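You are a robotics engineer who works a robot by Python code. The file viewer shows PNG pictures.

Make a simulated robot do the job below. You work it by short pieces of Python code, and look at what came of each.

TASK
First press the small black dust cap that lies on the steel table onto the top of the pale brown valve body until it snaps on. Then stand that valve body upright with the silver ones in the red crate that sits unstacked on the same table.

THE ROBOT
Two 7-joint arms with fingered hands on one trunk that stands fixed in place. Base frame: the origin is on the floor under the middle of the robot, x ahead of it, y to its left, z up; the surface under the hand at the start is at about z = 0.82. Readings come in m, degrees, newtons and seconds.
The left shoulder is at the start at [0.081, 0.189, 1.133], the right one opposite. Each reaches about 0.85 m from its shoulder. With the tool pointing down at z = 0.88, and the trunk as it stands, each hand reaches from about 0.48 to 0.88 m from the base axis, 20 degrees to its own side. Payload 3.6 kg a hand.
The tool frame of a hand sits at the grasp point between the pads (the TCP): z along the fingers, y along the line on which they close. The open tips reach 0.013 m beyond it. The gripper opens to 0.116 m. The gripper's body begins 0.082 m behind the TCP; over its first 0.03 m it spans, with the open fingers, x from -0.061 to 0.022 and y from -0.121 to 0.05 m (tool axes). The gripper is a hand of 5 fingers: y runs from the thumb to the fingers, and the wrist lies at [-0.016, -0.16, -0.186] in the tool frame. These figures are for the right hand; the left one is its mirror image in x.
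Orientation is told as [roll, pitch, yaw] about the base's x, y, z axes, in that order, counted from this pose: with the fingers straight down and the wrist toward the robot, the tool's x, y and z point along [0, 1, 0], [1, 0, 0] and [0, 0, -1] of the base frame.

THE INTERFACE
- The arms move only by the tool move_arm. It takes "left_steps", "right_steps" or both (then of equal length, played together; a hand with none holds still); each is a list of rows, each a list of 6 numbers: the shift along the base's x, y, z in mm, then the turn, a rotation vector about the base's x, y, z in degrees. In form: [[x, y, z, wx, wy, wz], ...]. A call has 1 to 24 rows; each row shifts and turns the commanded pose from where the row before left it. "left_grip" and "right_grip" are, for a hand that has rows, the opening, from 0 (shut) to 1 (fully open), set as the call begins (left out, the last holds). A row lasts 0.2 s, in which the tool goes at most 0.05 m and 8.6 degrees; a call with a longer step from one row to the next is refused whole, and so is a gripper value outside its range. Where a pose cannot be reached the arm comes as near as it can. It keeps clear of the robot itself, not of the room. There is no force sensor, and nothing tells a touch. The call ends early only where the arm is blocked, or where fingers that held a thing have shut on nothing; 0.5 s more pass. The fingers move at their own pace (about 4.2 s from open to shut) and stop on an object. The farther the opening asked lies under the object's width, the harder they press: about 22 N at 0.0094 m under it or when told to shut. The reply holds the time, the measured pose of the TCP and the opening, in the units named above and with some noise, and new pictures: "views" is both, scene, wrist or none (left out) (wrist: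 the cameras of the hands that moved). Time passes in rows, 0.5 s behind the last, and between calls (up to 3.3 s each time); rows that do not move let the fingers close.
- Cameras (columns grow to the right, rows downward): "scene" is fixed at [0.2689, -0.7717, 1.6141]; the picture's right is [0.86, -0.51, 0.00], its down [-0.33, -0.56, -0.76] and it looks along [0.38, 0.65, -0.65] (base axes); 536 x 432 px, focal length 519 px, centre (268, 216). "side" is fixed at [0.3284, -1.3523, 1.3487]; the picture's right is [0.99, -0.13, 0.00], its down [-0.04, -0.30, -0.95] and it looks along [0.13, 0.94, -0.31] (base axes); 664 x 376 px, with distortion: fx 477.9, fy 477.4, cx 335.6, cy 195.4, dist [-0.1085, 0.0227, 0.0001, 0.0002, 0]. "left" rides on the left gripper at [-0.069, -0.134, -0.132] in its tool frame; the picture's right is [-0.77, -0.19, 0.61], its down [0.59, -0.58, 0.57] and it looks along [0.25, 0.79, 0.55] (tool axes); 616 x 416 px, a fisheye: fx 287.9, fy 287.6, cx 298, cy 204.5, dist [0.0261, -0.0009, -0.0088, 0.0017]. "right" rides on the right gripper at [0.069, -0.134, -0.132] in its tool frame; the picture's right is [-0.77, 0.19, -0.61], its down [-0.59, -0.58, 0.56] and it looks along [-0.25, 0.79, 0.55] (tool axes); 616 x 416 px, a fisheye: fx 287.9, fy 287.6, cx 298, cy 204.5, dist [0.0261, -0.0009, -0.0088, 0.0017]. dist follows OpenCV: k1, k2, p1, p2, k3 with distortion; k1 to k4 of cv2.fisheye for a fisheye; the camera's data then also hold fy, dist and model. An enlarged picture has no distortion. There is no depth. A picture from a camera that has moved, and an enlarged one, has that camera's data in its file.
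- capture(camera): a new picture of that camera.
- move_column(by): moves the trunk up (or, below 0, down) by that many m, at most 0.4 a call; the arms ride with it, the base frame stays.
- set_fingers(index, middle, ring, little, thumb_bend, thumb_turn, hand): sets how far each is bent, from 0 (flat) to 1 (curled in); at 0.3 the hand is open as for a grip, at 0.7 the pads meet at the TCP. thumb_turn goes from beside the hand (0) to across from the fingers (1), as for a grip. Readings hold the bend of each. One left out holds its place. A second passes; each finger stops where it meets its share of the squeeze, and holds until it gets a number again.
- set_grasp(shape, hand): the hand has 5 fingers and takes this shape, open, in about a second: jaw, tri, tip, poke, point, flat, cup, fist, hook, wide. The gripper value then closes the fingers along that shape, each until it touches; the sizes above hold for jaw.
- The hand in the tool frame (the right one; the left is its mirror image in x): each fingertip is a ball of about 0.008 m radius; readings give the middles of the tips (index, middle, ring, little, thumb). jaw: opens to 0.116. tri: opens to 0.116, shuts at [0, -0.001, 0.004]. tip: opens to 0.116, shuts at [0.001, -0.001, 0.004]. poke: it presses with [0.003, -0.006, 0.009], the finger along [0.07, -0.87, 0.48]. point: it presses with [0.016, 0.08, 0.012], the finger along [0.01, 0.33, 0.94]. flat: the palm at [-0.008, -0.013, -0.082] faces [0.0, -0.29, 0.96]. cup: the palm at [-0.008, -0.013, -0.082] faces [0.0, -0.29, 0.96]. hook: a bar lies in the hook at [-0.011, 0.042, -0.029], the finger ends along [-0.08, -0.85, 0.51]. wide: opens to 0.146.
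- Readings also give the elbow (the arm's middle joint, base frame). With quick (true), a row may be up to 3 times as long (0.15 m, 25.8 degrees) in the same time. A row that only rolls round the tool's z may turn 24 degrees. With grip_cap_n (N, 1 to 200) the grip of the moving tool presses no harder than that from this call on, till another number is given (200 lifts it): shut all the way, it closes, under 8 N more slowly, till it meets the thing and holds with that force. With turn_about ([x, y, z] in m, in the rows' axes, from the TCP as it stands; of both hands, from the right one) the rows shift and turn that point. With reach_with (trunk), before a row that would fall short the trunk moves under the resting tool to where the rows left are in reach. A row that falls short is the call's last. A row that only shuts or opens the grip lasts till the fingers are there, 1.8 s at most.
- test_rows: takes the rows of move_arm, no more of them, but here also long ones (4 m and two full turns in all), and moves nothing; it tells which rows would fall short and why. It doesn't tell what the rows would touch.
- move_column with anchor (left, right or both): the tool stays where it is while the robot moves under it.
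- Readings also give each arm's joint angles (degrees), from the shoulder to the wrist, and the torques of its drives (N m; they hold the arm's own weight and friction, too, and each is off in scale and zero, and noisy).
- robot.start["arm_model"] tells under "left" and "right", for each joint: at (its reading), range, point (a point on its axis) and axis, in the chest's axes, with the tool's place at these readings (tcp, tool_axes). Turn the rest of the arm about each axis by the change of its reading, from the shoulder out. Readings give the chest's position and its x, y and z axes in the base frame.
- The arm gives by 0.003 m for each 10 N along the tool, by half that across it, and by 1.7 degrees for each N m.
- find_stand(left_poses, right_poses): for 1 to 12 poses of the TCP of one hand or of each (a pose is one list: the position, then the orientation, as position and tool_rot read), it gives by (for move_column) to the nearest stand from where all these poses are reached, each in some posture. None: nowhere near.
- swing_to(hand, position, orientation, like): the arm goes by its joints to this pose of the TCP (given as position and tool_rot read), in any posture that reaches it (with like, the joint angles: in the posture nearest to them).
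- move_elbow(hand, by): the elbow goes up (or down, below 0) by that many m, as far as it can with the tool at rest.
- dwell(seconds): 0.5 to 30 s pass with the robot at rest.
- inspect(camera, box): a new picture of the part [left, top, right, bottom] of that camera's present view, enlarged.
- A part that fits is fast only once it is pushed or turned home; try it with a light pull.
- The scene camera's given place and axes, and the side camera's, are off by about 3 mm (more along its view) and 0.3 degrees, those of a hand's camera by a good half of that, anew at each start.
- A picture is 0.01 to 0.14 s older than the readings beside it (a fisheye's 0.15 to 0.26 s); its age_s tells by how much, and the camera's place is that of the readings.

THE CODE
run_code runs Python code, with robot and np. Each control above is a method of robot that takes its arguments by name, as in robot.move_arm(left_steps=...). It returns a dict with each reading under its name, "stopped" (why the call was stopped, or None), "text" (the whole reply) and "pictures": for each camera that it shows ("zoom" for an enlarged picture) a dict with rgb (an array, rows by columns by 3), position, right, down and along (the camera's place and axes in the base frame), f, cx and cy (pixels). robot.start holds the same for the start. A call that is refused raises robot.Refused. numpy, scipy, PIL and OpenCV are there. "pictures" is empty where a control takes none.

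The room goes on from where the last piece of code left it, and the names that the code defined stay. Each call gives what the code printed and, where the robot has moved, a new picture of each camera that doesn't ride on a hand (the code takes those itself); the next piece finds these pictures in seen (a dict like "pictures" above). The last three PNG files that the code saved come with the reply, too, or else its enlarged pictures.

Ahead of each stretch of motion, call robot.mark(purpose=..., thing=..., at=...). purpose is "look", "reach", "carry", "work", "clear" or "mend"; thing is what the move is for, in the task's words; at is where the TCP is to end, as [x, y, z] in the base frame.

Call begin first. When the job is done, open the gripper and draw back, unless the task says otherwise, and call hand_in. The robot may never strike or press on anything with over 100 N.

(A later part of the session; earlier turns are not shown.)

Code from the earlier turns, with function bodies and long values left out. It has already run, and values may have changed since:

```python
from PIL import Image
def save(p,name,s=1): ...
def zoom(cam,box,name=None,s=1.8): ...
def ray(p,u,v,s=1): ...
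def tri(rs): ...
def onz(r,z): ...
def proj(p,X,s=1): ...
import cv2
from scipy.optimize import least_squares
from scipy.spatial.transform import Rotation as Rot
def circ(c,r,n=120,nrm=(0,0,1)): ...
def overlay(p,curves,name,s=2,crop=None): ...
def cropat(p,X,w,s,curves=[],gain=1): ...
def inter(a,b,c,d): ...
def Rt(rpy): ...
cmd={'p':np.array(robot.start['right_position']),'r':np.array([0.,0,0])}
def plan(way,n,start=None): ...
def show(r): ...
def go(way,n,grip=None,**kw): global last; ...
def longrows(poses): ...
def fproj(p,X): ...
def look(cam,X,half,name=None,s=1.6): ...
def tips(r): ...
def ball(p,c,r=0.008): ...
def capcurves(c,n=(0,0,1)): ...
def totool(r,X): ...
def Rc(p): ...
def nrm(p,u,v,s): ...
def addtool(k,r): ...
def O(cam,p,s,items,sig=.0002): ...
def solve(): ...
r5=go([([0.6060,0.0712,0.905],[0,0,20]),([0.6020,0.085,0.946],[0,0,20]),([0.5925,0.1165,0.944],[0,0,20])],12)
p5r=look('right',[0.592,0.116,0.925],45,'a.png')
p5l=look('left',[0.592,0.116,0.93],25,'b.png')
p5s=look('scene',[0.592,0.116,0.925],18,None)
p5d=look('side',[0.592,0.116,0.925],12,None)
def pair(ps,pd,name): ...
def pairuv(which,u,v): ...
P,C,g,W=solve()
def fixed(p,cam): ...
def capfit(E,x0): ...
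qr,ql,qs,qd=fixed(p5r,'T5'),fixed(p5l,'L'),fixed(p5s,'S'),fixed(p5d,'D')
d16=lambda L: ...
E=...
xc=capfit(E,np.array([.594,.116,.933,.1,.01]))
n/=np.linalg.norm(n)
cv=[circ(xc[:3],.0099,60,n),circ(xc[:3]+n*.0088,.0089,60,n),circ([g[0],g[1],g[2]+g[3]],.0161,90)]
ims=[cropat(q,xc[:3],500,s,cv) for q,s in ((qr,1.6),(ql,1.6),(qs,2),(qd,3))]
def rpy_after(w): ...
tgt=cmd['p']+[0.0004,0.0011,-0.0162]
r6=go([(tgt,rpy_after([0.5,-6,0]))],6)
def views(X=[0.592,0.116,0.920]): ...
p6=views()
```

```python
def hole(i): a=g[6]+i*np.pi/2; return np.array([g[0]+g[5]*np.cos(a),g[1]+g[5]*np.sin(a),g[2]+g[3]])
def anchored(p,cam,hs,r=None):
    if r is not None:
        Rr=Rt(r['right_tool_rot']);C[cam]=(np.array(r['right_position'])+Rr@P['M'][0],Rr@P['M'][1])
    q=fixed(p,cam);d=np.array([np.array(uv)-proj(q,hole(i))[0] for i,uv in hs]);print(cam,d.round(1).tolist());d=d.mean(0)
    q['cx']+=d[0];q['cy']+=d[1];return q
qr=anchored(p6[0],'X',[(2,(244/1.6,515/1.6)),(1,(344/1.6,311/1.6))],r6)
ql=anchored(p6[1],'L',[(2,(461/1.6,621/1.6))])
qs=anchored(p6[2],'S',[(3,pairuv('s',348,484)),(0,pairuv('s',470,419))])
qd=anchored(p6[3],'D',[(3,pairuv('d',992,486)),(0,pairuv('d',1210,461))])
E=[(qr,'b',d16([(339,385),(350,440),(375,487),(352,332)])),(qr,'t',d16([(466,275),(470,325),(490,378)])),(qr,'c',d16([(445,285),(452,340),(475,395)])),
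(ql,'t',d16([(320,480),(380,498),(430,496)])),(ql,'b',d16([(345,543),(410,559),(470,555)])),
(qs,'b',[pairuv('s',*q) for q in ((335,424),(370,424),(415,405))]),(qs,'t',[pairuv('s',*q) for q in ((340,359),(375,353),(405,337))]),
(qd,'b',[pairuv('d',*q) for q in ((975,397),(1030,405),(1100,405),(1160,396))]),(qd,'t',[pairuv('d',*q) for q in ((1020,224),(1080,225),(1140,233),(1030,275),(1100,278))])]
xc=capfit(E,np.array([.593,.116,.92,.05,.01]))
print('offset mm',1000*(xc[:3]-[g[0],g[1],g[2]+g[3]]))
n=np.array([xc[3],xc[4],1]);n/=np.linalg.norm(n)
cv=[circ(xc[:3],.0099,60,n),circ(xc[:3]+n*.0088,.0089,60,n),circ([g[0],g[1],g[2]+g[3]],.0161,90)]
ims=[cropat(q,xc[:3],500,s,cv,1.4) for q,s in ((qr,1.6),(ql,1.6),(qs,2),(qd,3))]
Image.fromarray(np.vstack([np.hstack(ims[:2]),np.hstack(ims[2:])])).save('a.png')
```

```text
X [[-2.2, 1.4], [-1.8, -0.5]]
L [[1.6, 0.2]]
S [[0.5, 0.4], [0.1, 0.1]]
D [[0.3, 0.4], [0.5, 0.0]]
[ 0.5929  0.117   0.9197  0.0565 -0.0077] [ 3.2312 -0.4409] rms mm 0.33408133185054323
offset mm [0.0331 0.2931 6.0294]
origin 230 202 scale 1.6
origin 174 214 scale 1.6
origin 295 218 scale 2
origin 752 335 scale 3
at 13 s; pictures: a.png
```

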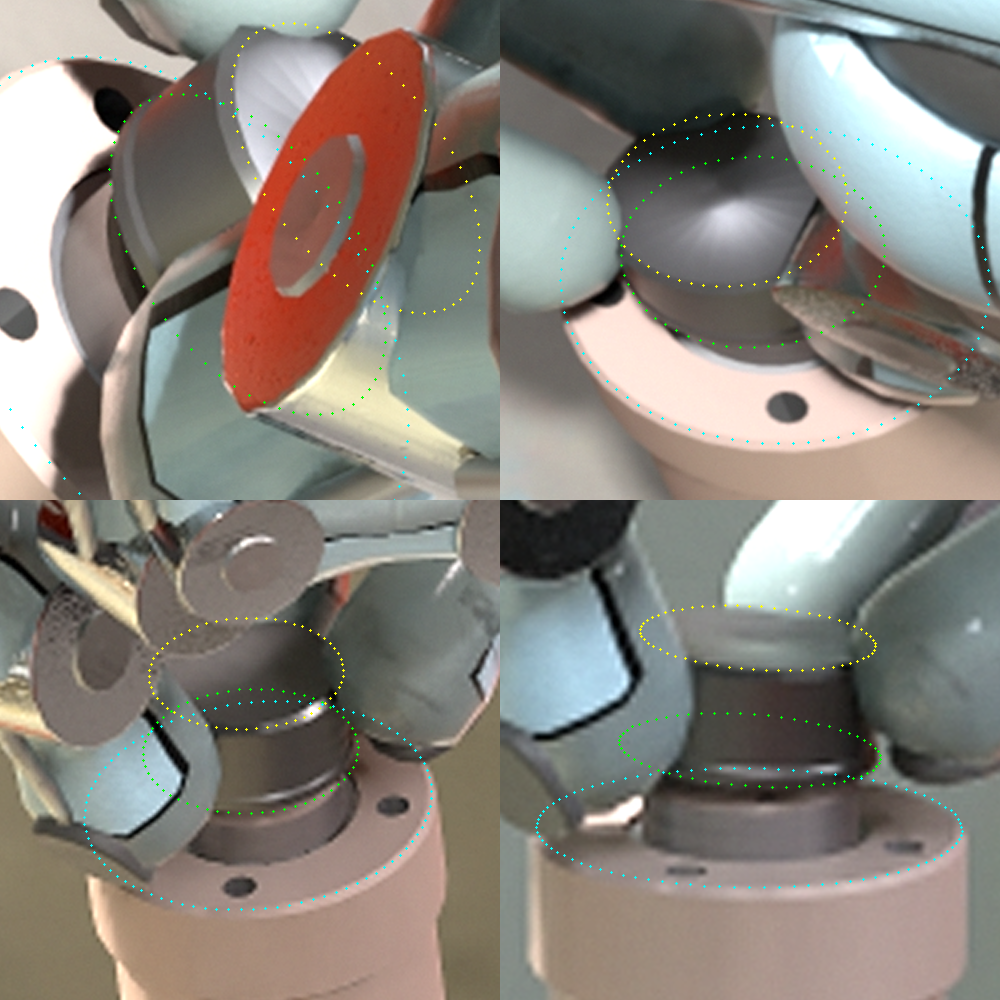

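```python
tgt=cmd['p']+[0,-0.0002,-0.0055]
robot.mark(purpose='work',thing='small black dust cap',at=[float(x) for x in tgt])
r7=go([(tgt,cmd['r'])],5)
p7=views()
```

```text
stopped None
time 14.5
right_position [0.5944, 0.1178, 0.9254]
right_tool_rot [-1.5, -5.9, 20.4]
right_finger_gap 0.0094
right_bend [0.67, 0.68, 1.0, 1.0, 0.65, 1.0]
right_fingertips [[0.0103, 0.0123, 0.0035], [-0.0099, 0.01, 0.0035], [-0.026, -0.0252, -0.0652], [-0.0379, -0.0278, -0.0718], [-0.0003, -0.016, 0.0041]]
right_joint angles [67.8, 21.4, -49.4, 102.6, 18.8, -82.8, 53.5]
right_joint torques [13.78, 1.9, 5.73, 1.96, -0.16, 0.12, -0.01]
right_elbow [0.361, -0.2197, 0.9958]
chest position [0.0431, -0.0005, 1.1282]
at 14 s; pictures: scene, side, a.png, b.png, c.png
```

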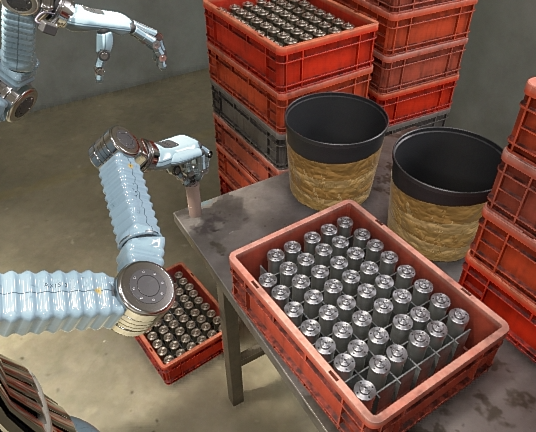

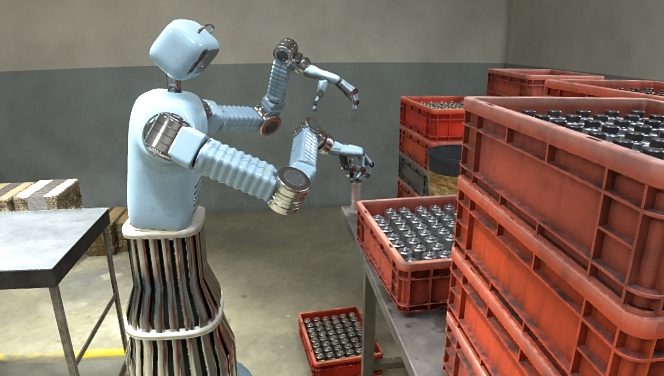

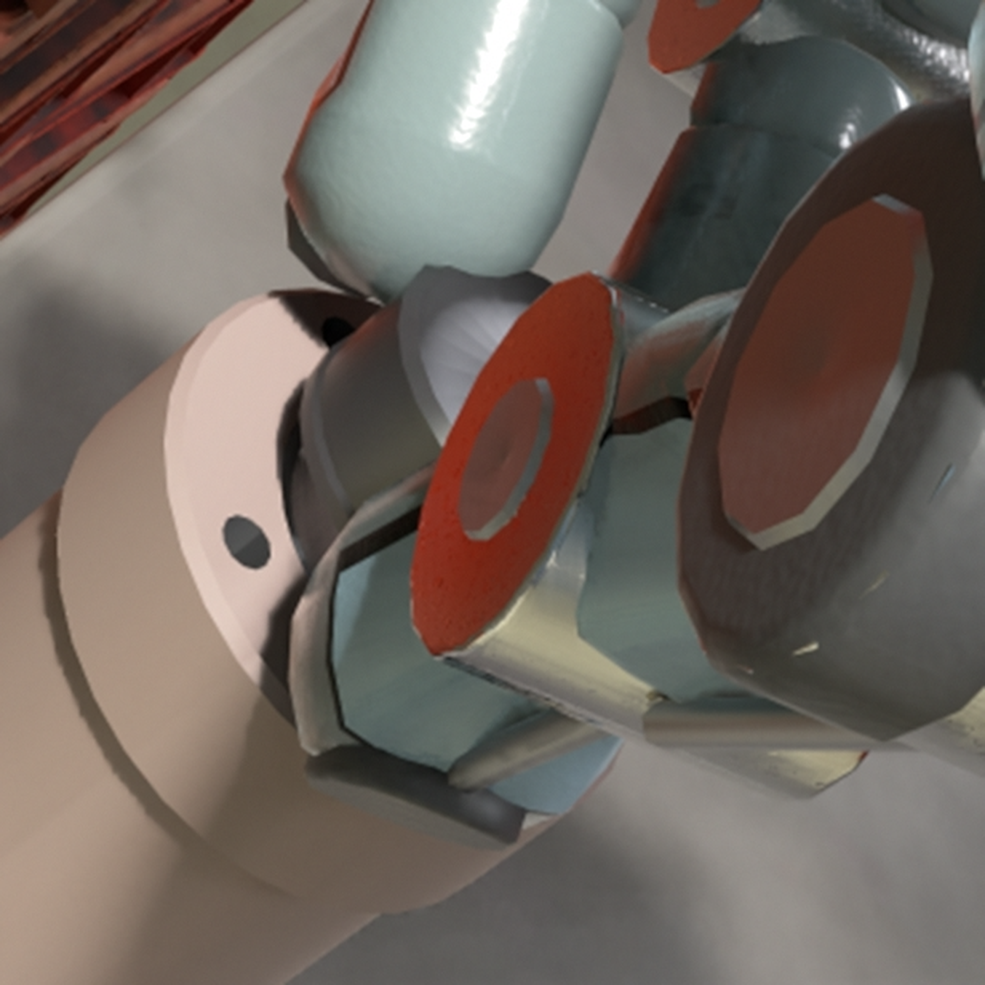

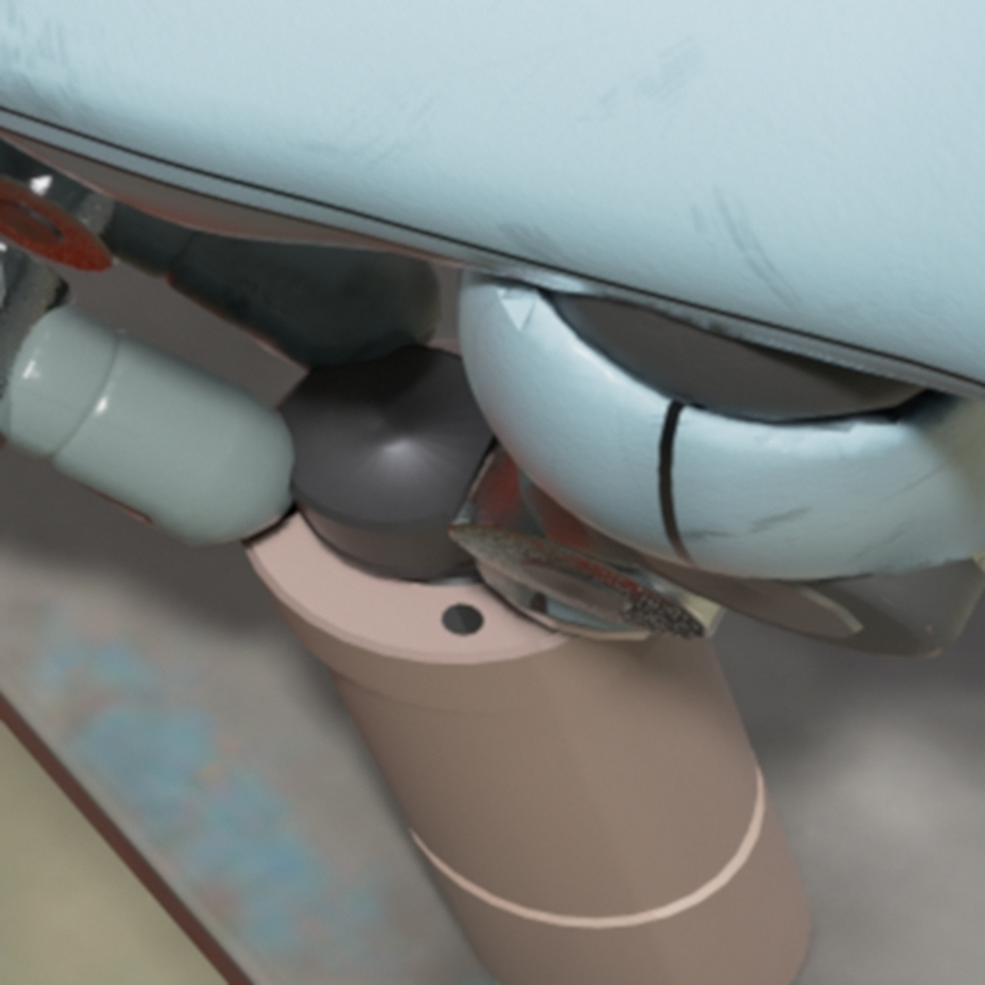

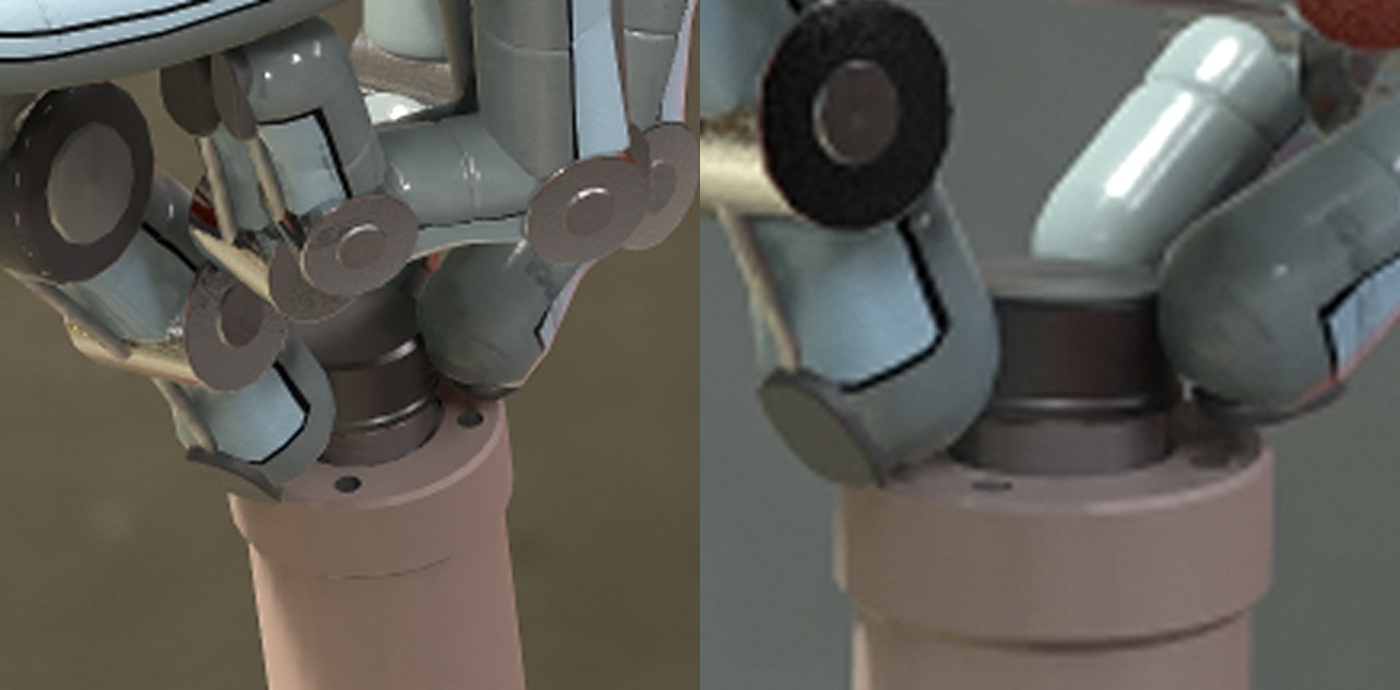

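```python
qr=anchored(p7[0],'X',[(2,(247/1.6,542/1.6))],r7)
ql=anchored(p7[1],'L',[(2,(463/1.6,619/1.6))])
qs=anchored(p7[2],'S',[(3,pairuv('s',348,484)),(0,pairuv('s',470,419))])
qd=anchored(p7[3],'D',[(3,pairuv('d',992,486)),(0,pairuv('d',1210,461))])
E=[(qr,'b',d16([(300,425),(311,480),(335,522)])),(qr,'t',d16([(421,320),(424,370),(445,418)])),(qr,'c',d16([(398,325),(406,380),(430,430)])),
(ql,'t',d16([(320,500),(380,517),(430,515)])),(ql,'b',d16([(345,561),(410,579),(465,576)])),
(qs,'b',[pairuv('s',*q) for q in ((335,433),(370,432),(415,414))]),(qs,'t',[pairuv('s',*q) for q in ((340,366),(375,359),(405,343))]),
(qd,'b',[pairuv('d',*q) for q in ((985,414),(1030,419),(1100,419),(1160,411))]),(qd,'t',[pairuv('d',*q) for q in ((1020,257),(1080,259),(1140,266),(1030,297),(1100,299))])]
xc=capfit(E,np.array([.593,.116,.92,.05,.01]))
print('offset mm',1000*(xc[:3]-[g[0],g[1],g[2]+g[3]]))
def quad(xc,name='a.png',cvs=True):
    n=np.array([xc[3],xc[4],1]);n/=np.linalg.norm(n)
    cv=[circ(xc[:3],.0099,60,n),circ(xc[:3]+n*.0088,.0089,60,n),circ([g[0],g[1],g[2]+g[3]+.0035],.0081,60)] if cvs else []
    ims=[cropat(q,xc[:3],560,s,cv,1.7) for q,s in ((qr,2),(ql,2.2),(qs,4),(qd,4))]
    Image.fromarray(np.vstack([np.hstack(ims[:2]),np.hstack(ims[2:])])).save(name)
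quad(xc);quad(xc,'b.png',False)
```

```text
X [[-12.7, 4.5]]
L [[2.8, -1.1]]
S [[0.5, 0.4], [0.1, 0.1]]
D [[0.3, 0.4], [0.5, 0.0]]
[0.5926 0.1176 0.9175 0.0617 0.0646] [3.533  3.6983] rms mm 0.23538255442385564
offset mm [-0.309   0.8629  3.7771]
origin 280 341 scale 2
origin 309 381 scale 2.2
origin 804 692 scale 4
origin 1047 535 scale 4
origin 280 341 scale 2
origin 309 381 scale 2.2
origin 804 692 scale 4
origin 1047 535 scale 4
at 14 s; pictures: a.png, b.png
```

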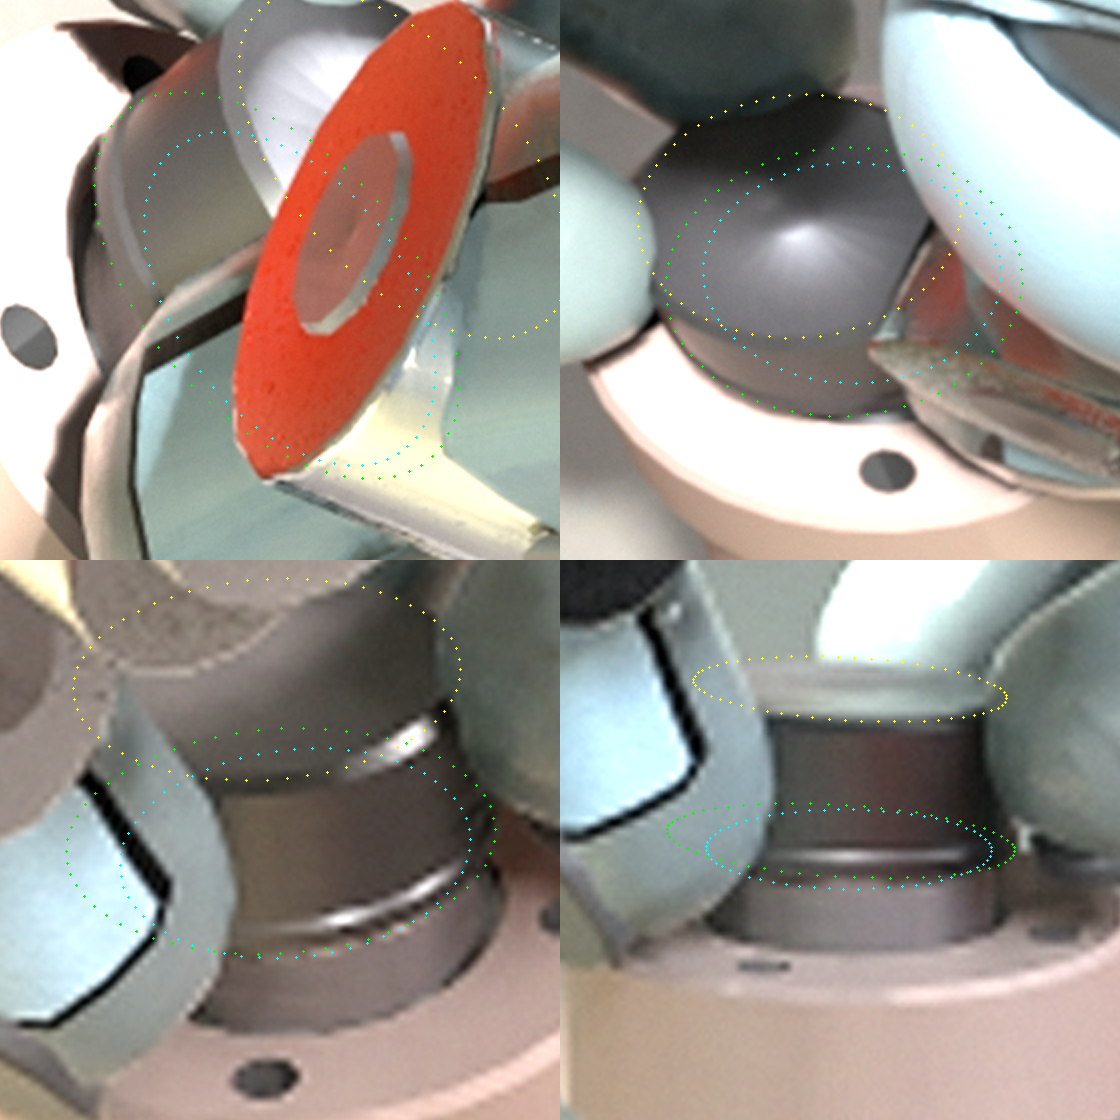

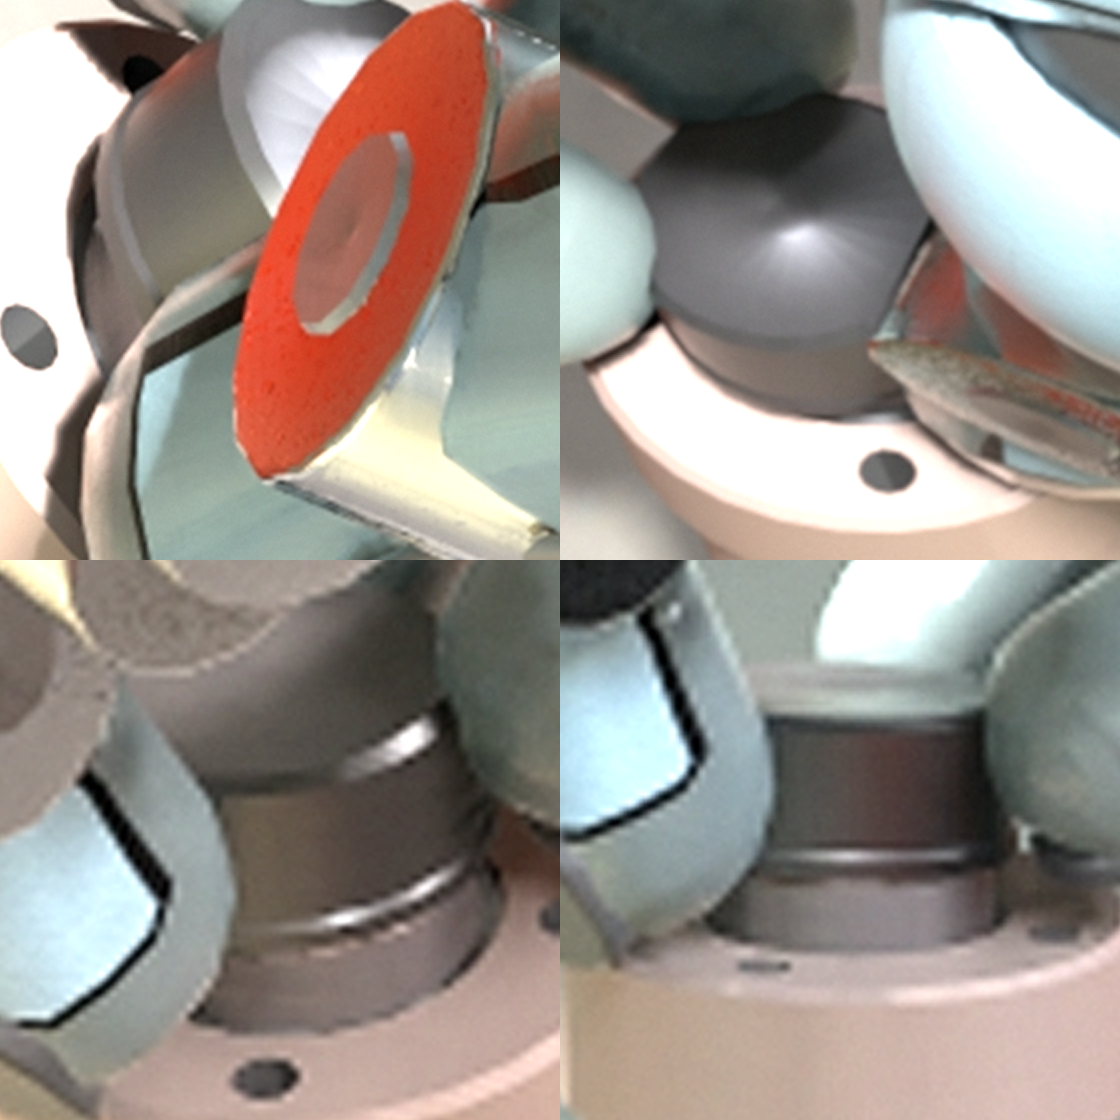

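```python
tgt=cmd['p']+[0.0,-0.0012,0.0008]
robot.mark(purpose='work',thing='small black dust cap',at=[float(x) for x in tgt])
r8=go([(cmd['p']+[0,-0.0003,0.0014],cmd['r']),(tgt,cmd['r'])],4)
p8=views()
```

```text
stopped None
time 15.4
right_position [0.5943, 0.1177, 0.9254]
right_tool_rot [-1.5, -5.9, 20.4]
right_finger_gap 0.0094
right_bend [0.67, 0.68, 1.0, 1.0, 0.65, 1.0]
right_fingertips [[0.0103, 0.0123, 0.0035], [-0.0099, 0.01, 0.0035], [-0.026, -0.0252, -0.0652], [-0.0379, -0.0278, -0.0718], [-0.0003, -0.016, 0.0041]]
right_joint angles [67.8, 21.4, -49.4, 102.6, 18.9, -82.8, 53.5]
right_joint torques [14.03, 2.23, 6.15, 2.01, -0.33, 0.22, 0.03]
right_elbow [0.3637, -0.2206, 0.9981]
chest position [0.0432, -0.0005, 1.1282]
at 15 s; pictures: scene, side, a.png, b.png, c.png
```

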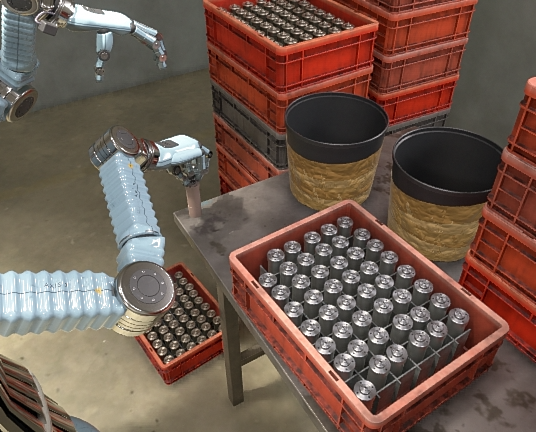

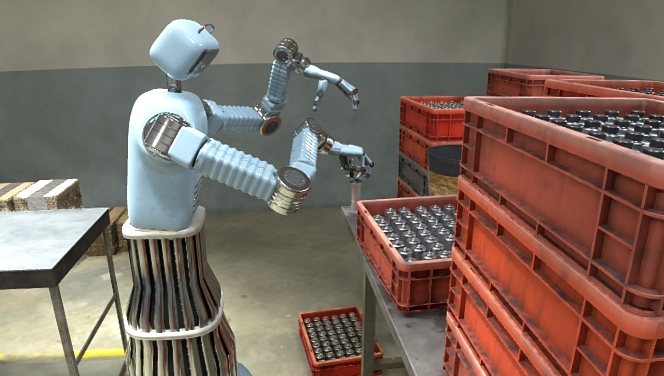

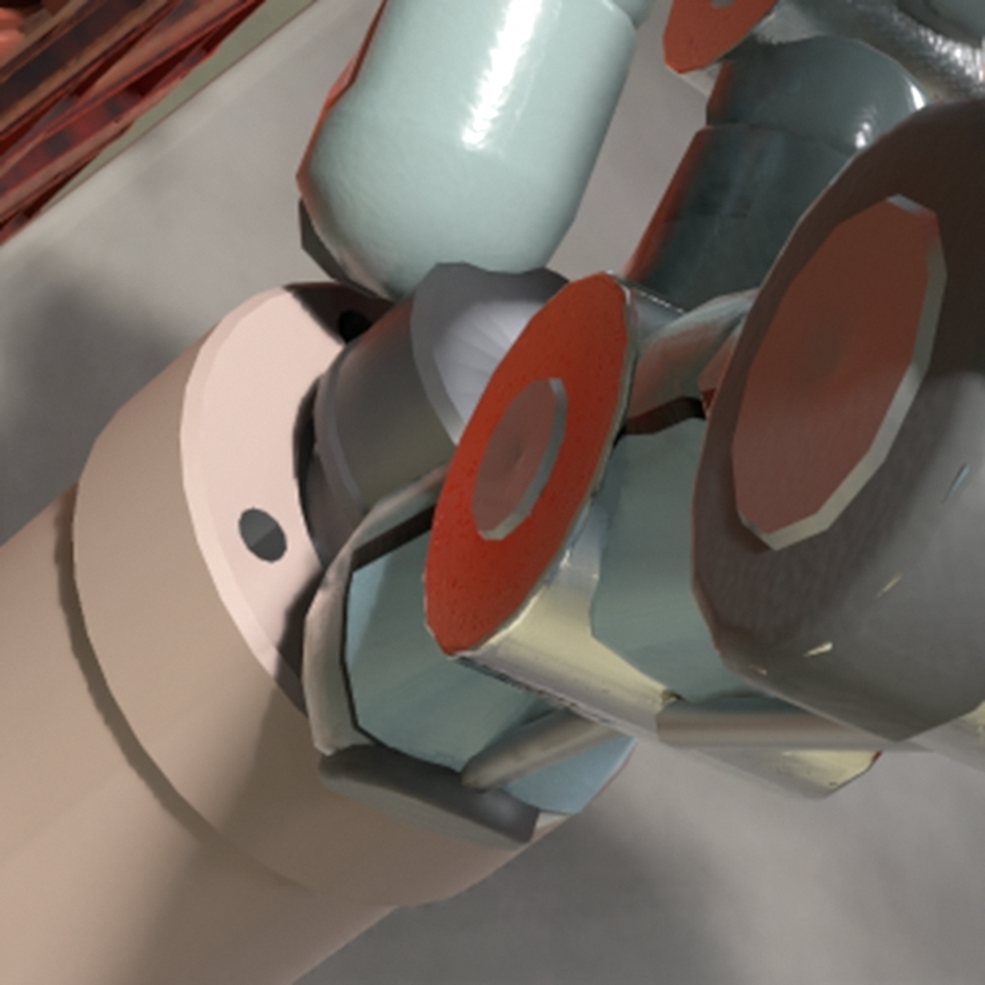

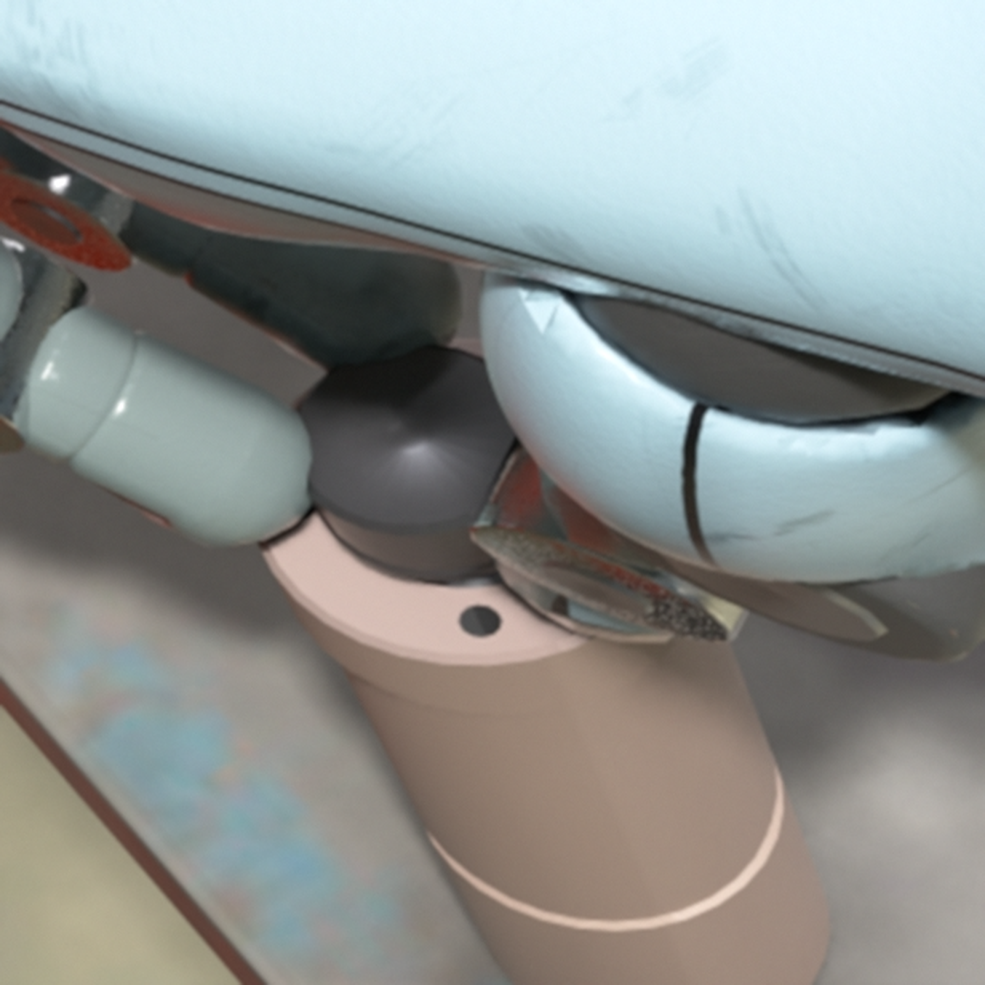

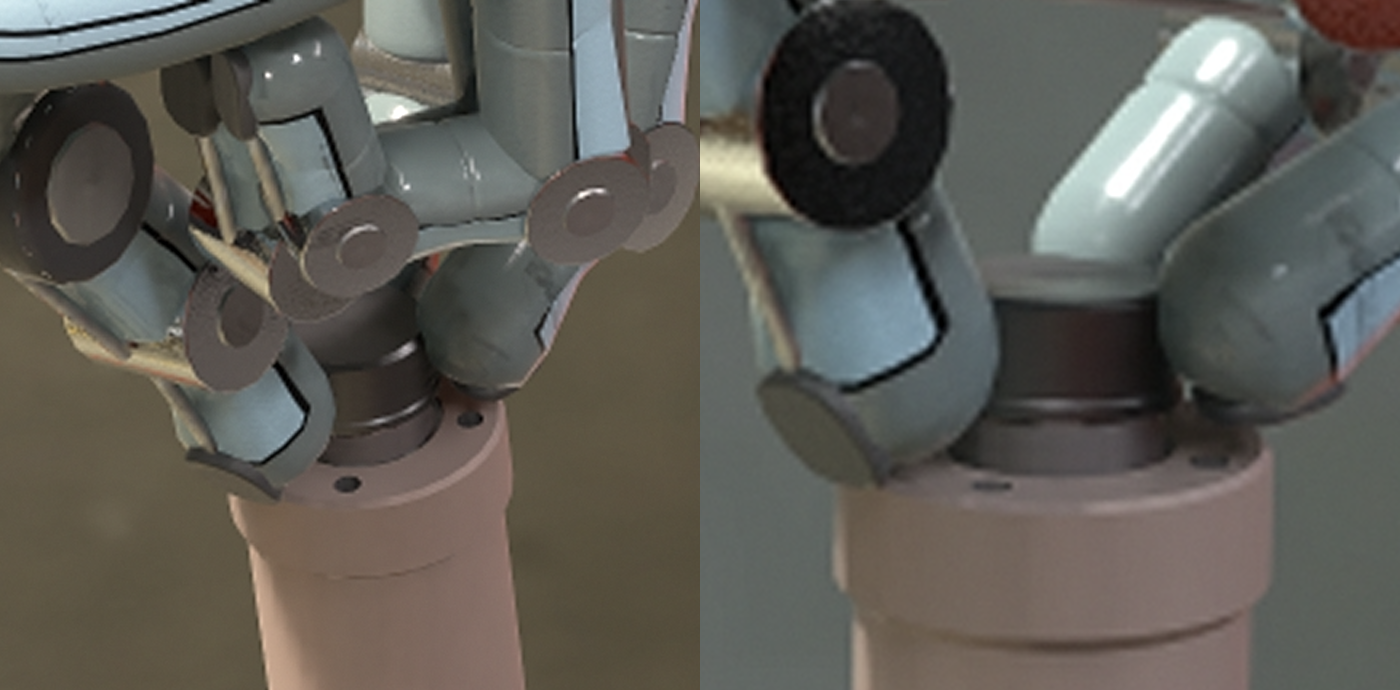

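```python
tgt=cmd['p']+[0.0,-0.0008,0.0033]
robot.mark(purpose='work',thing='small black dust cap',at=[float(x) for x in tgt])
r9=go([(tgt,rpy_after([3,0,0]))],4)
FB={}
def boxfor(cam,X,half):
    p=robot.capture(camera=cam)['pictures'][cam];u,v=fproj(p,X);return [int(u-half),int(v-half),int(u+half),int(v+half)]
for cam,h in (('right',35),('left',25),('scene',18),('side',12)): FB[cam]=boxfor(cam,[0.592,0.116,0.920],h)
def views():
    a=zoom('right',FB['right'],'a.png',1.6);b=zoom('left',FB['left'],'b.png',1.6);c=zoom('scene',FB['scene']);d=zoom('side',FB['side']);pair(c,d,'c.png');return a,b,c,d
p9=views()
```

```text
stopped None
time 16.6
right_position [0.5938, 0.1145, 0.926]
right_tool_rot [1.1, -6.7, 20.0]
right_finger_gap 0.0093
right_bend [0.67, 0.68, 1.0, 1.0, 0.65, 1.0]
right_fingertips [[0.0103, 0.0123, 0.0035], [-0.0099, 0.01, 0.0035], [-0.026, -0.0252, -0.0652], [-0.0379, -0.0278, -0.0718], [-0.0003, -0.016, 0.0041]]
right_joint angles [66.1, 22.3, -48.1, 104.0, 19.0, -81.1, 54.2]
right_joint torques [16.62, 1.98, 8.16, 3.07, -0.89, 0.75, 0.01]
right_elbow [0.3599, -0.2279, 0.9943]
chest position [0.0434, -0.0006, 1.1281]
at 17 s; pictures: scene, side, a.png, b.png, c.png
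```

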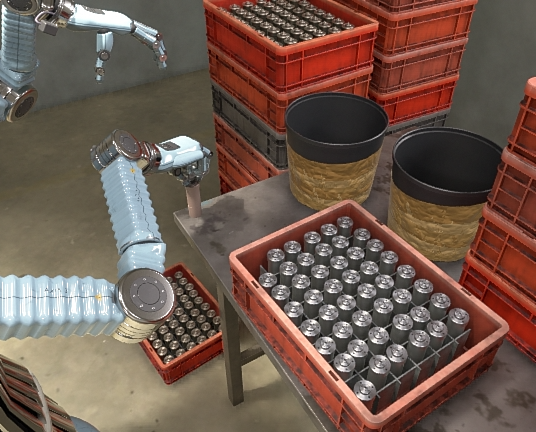

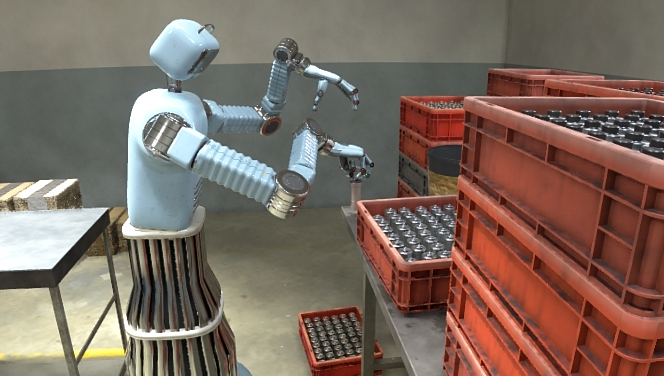

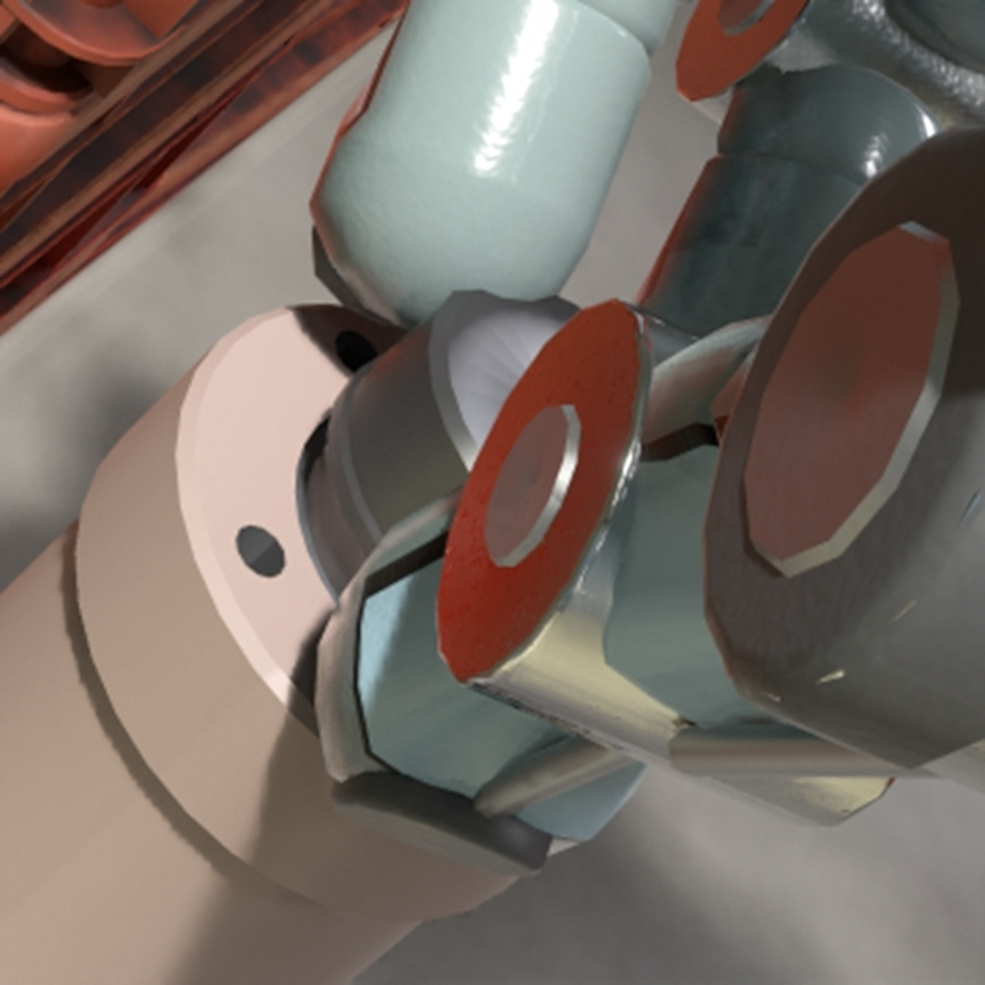

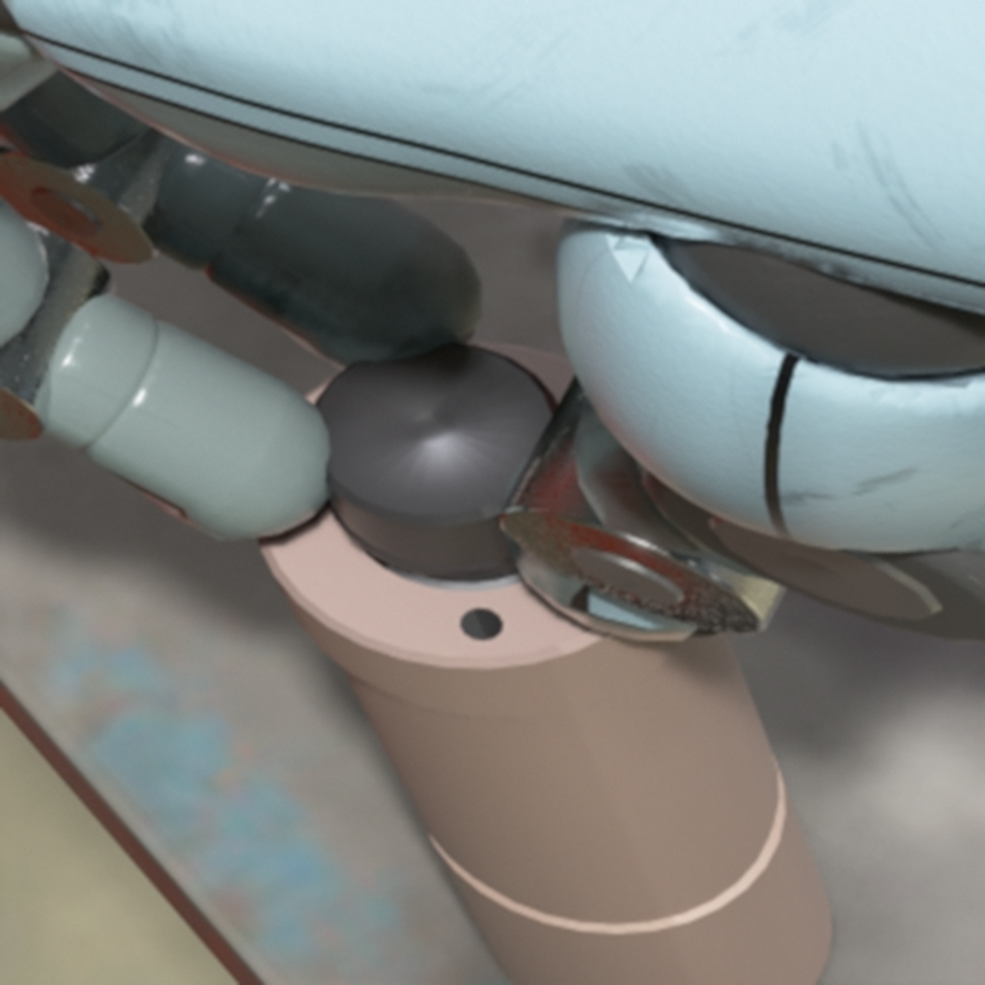

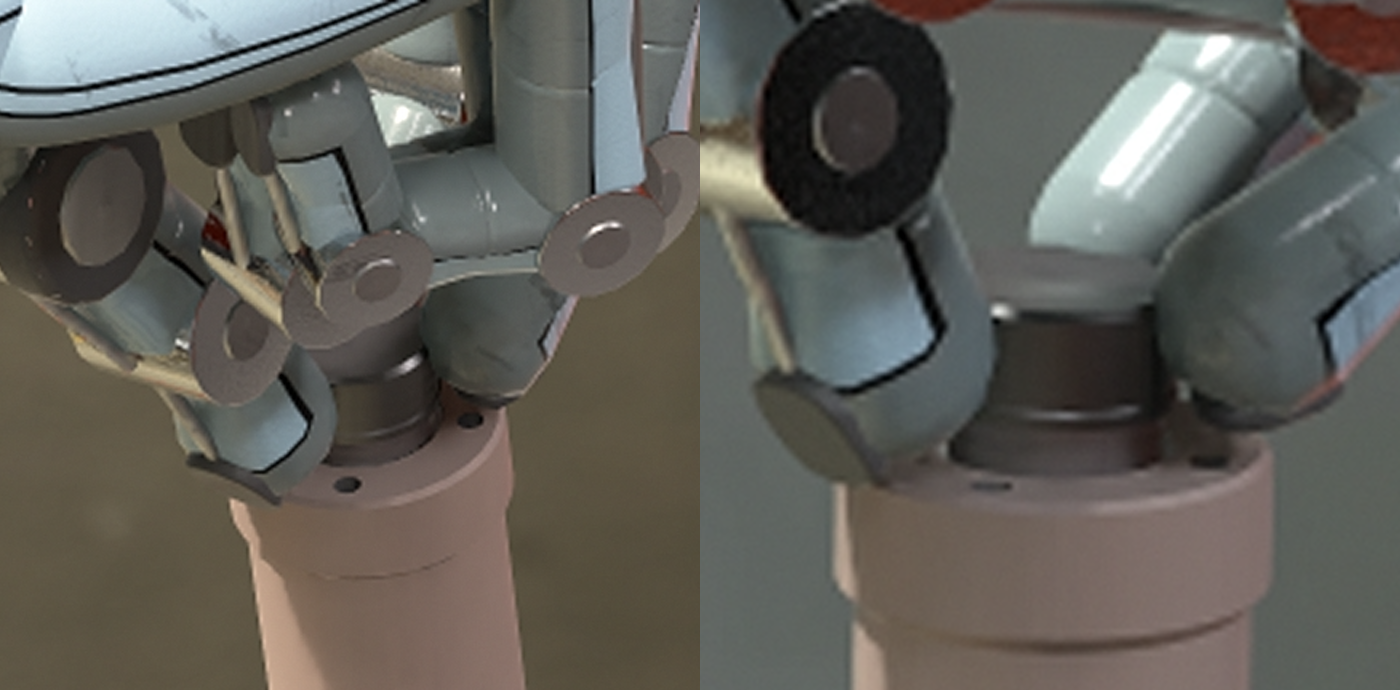

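```python
qr=anchored(p9[0],'X',[(2,(261/1.6,551/1.6))],r9)
ql=anchored(p9[1],'L',[(2,(481/1.6,624/1.6))])
qs=anchored(p9[2],'S',[(3,pairuv('s',348,485)),(0,pairuv('s',470,420))])
qd=anchored(p9[3],'D',[(3,pairuv('d',991,486)),(0,pairuv('d',1209,461))])
E=[(qr,'b',d16([(327,450),(338,505),(362,548)])),(qr,'t',d16([(448,345),(451,395),(472,443)])),(qr,'c',d16([(427,350),(434,405),(458,455)])),
(ql,'t',d16([(355,497),(420,516),(470,514),(350,368),(500,357),(545,392)])),(ql,'b',d16([(375,558),(440,576),(495,573)])),
(qs,'b',[pairuv('s',*q) for q in ((338,442),(372,440),(417,421))]),(qs,'t',[pairuv('s',*q) for q in ((340,380),(378,375),(410,358))]),
(qd,'b',[pairuv('d',*q) for q in ((985,419),(1030,426),(1100,427),(1160,415))]),(qd,'t',[pairuv('d',*q) for q in ((1020,246),(1080,248),(1140,258),(1030,306),(1100,308))])]
xc=capfit(E,np.array([.593,.116,.92,.05,.01]))
print('offset mm',1000*(xc[:3]-[g[0],g[1],g[2]+g[3]]))
quad(xc)
```

```text
X [[4.4, 14.9]]
L [[2.5, 1.2]]
S [[0.5, 1.0], [0.1, 0.7]]
D [[-0.0, 0.4], [0.2, 0.0]]
[ 0.5925  0.1168  0.9178  0.0238 -0.0211] [ 1.3638 -1.208 ] rms mm 0.16185371629751247
offset mm [-0.4578  0.1101  4.0937]
origin 313 357 scale 2
origin 345 380 scale 2.2
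origin 807 698 scale 4
origin 1046 534 scale 4
at 17 s; pictures: a.png
```

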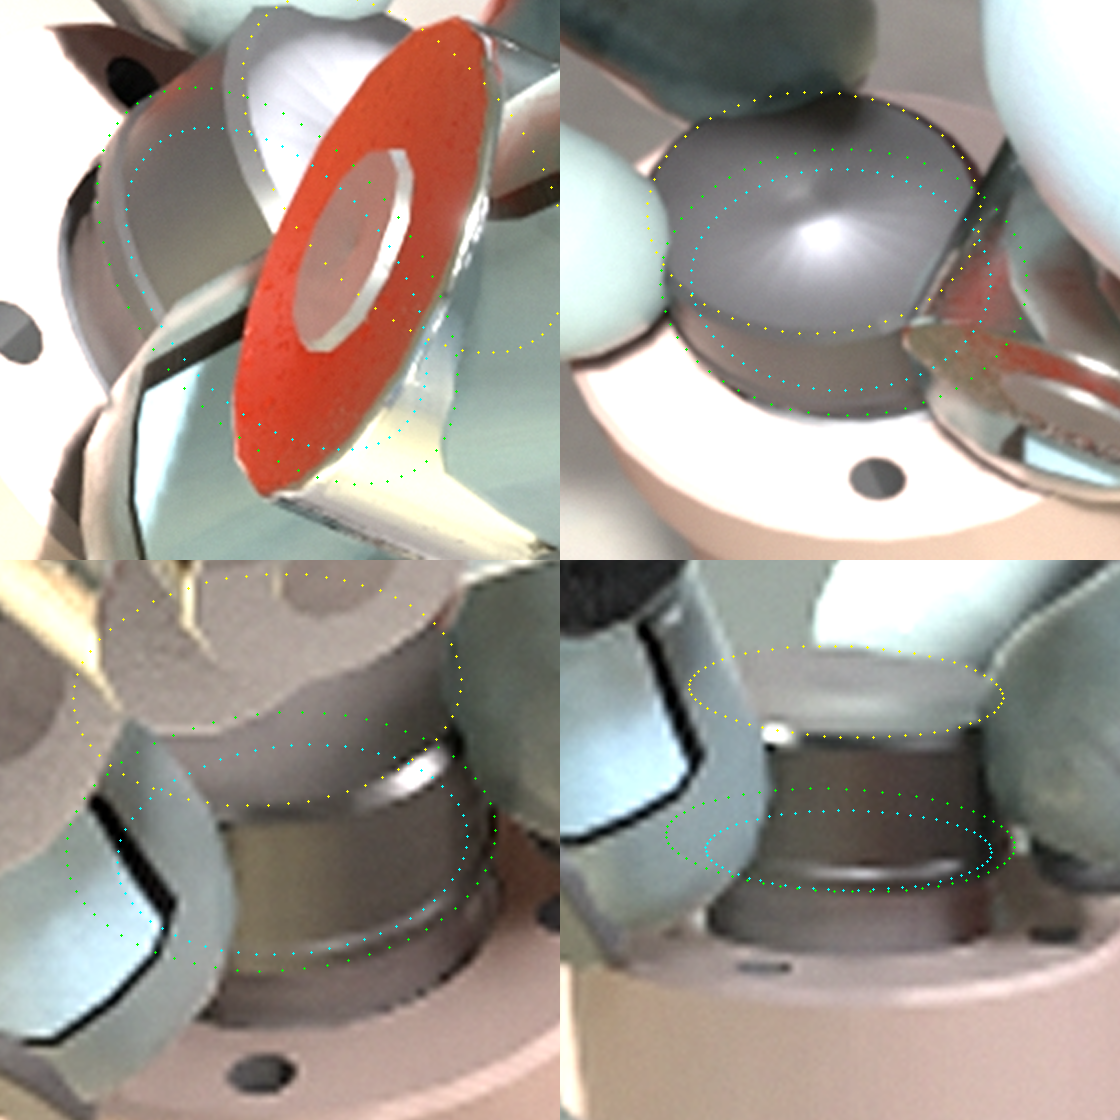

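```python
tgt=cmd['p']+[0.0002,-0.0004,-0.006]
robot.mark(purpose='work',thing='small black dust cap',at=[float(x) for x in tgt])
r10=go([(tgt,cmd['r'])],5)
p10=views()
```

```text
stopped None
time 17.9
right_position [0.593, 0.1136, 0.9241]
right_tool_rot [1.1, -6.8, 20.2]
right_finger_gap 0.0093
right_bend [0.67, 0.68, 1.0, 1.0, 0.65, 1.0]
right_fingertips [[0.0103, 0.0123, 0.0035], [-0.0099, 0.01, 0.0035], [-0.026, -0.0252, -0.0652], [-0.0379, -0.0278, -0.0718], [-0.0003, -0.016, 0.0041]]
right_joint angles [65.8, 22.2, -48.3, 103.8, 18.7, -80.7, 54.2]
right_joint torques [14.45, 1.27, 6.14, 1.36, -0.14, 0.21, -0.07]
right_elbow [0.3615, -0.2282, 0.9888]
chest position [0.0429, -0.0007, 1.1282]
at 18 s; pictures: scene, side, a.png, b.png, c.png
```

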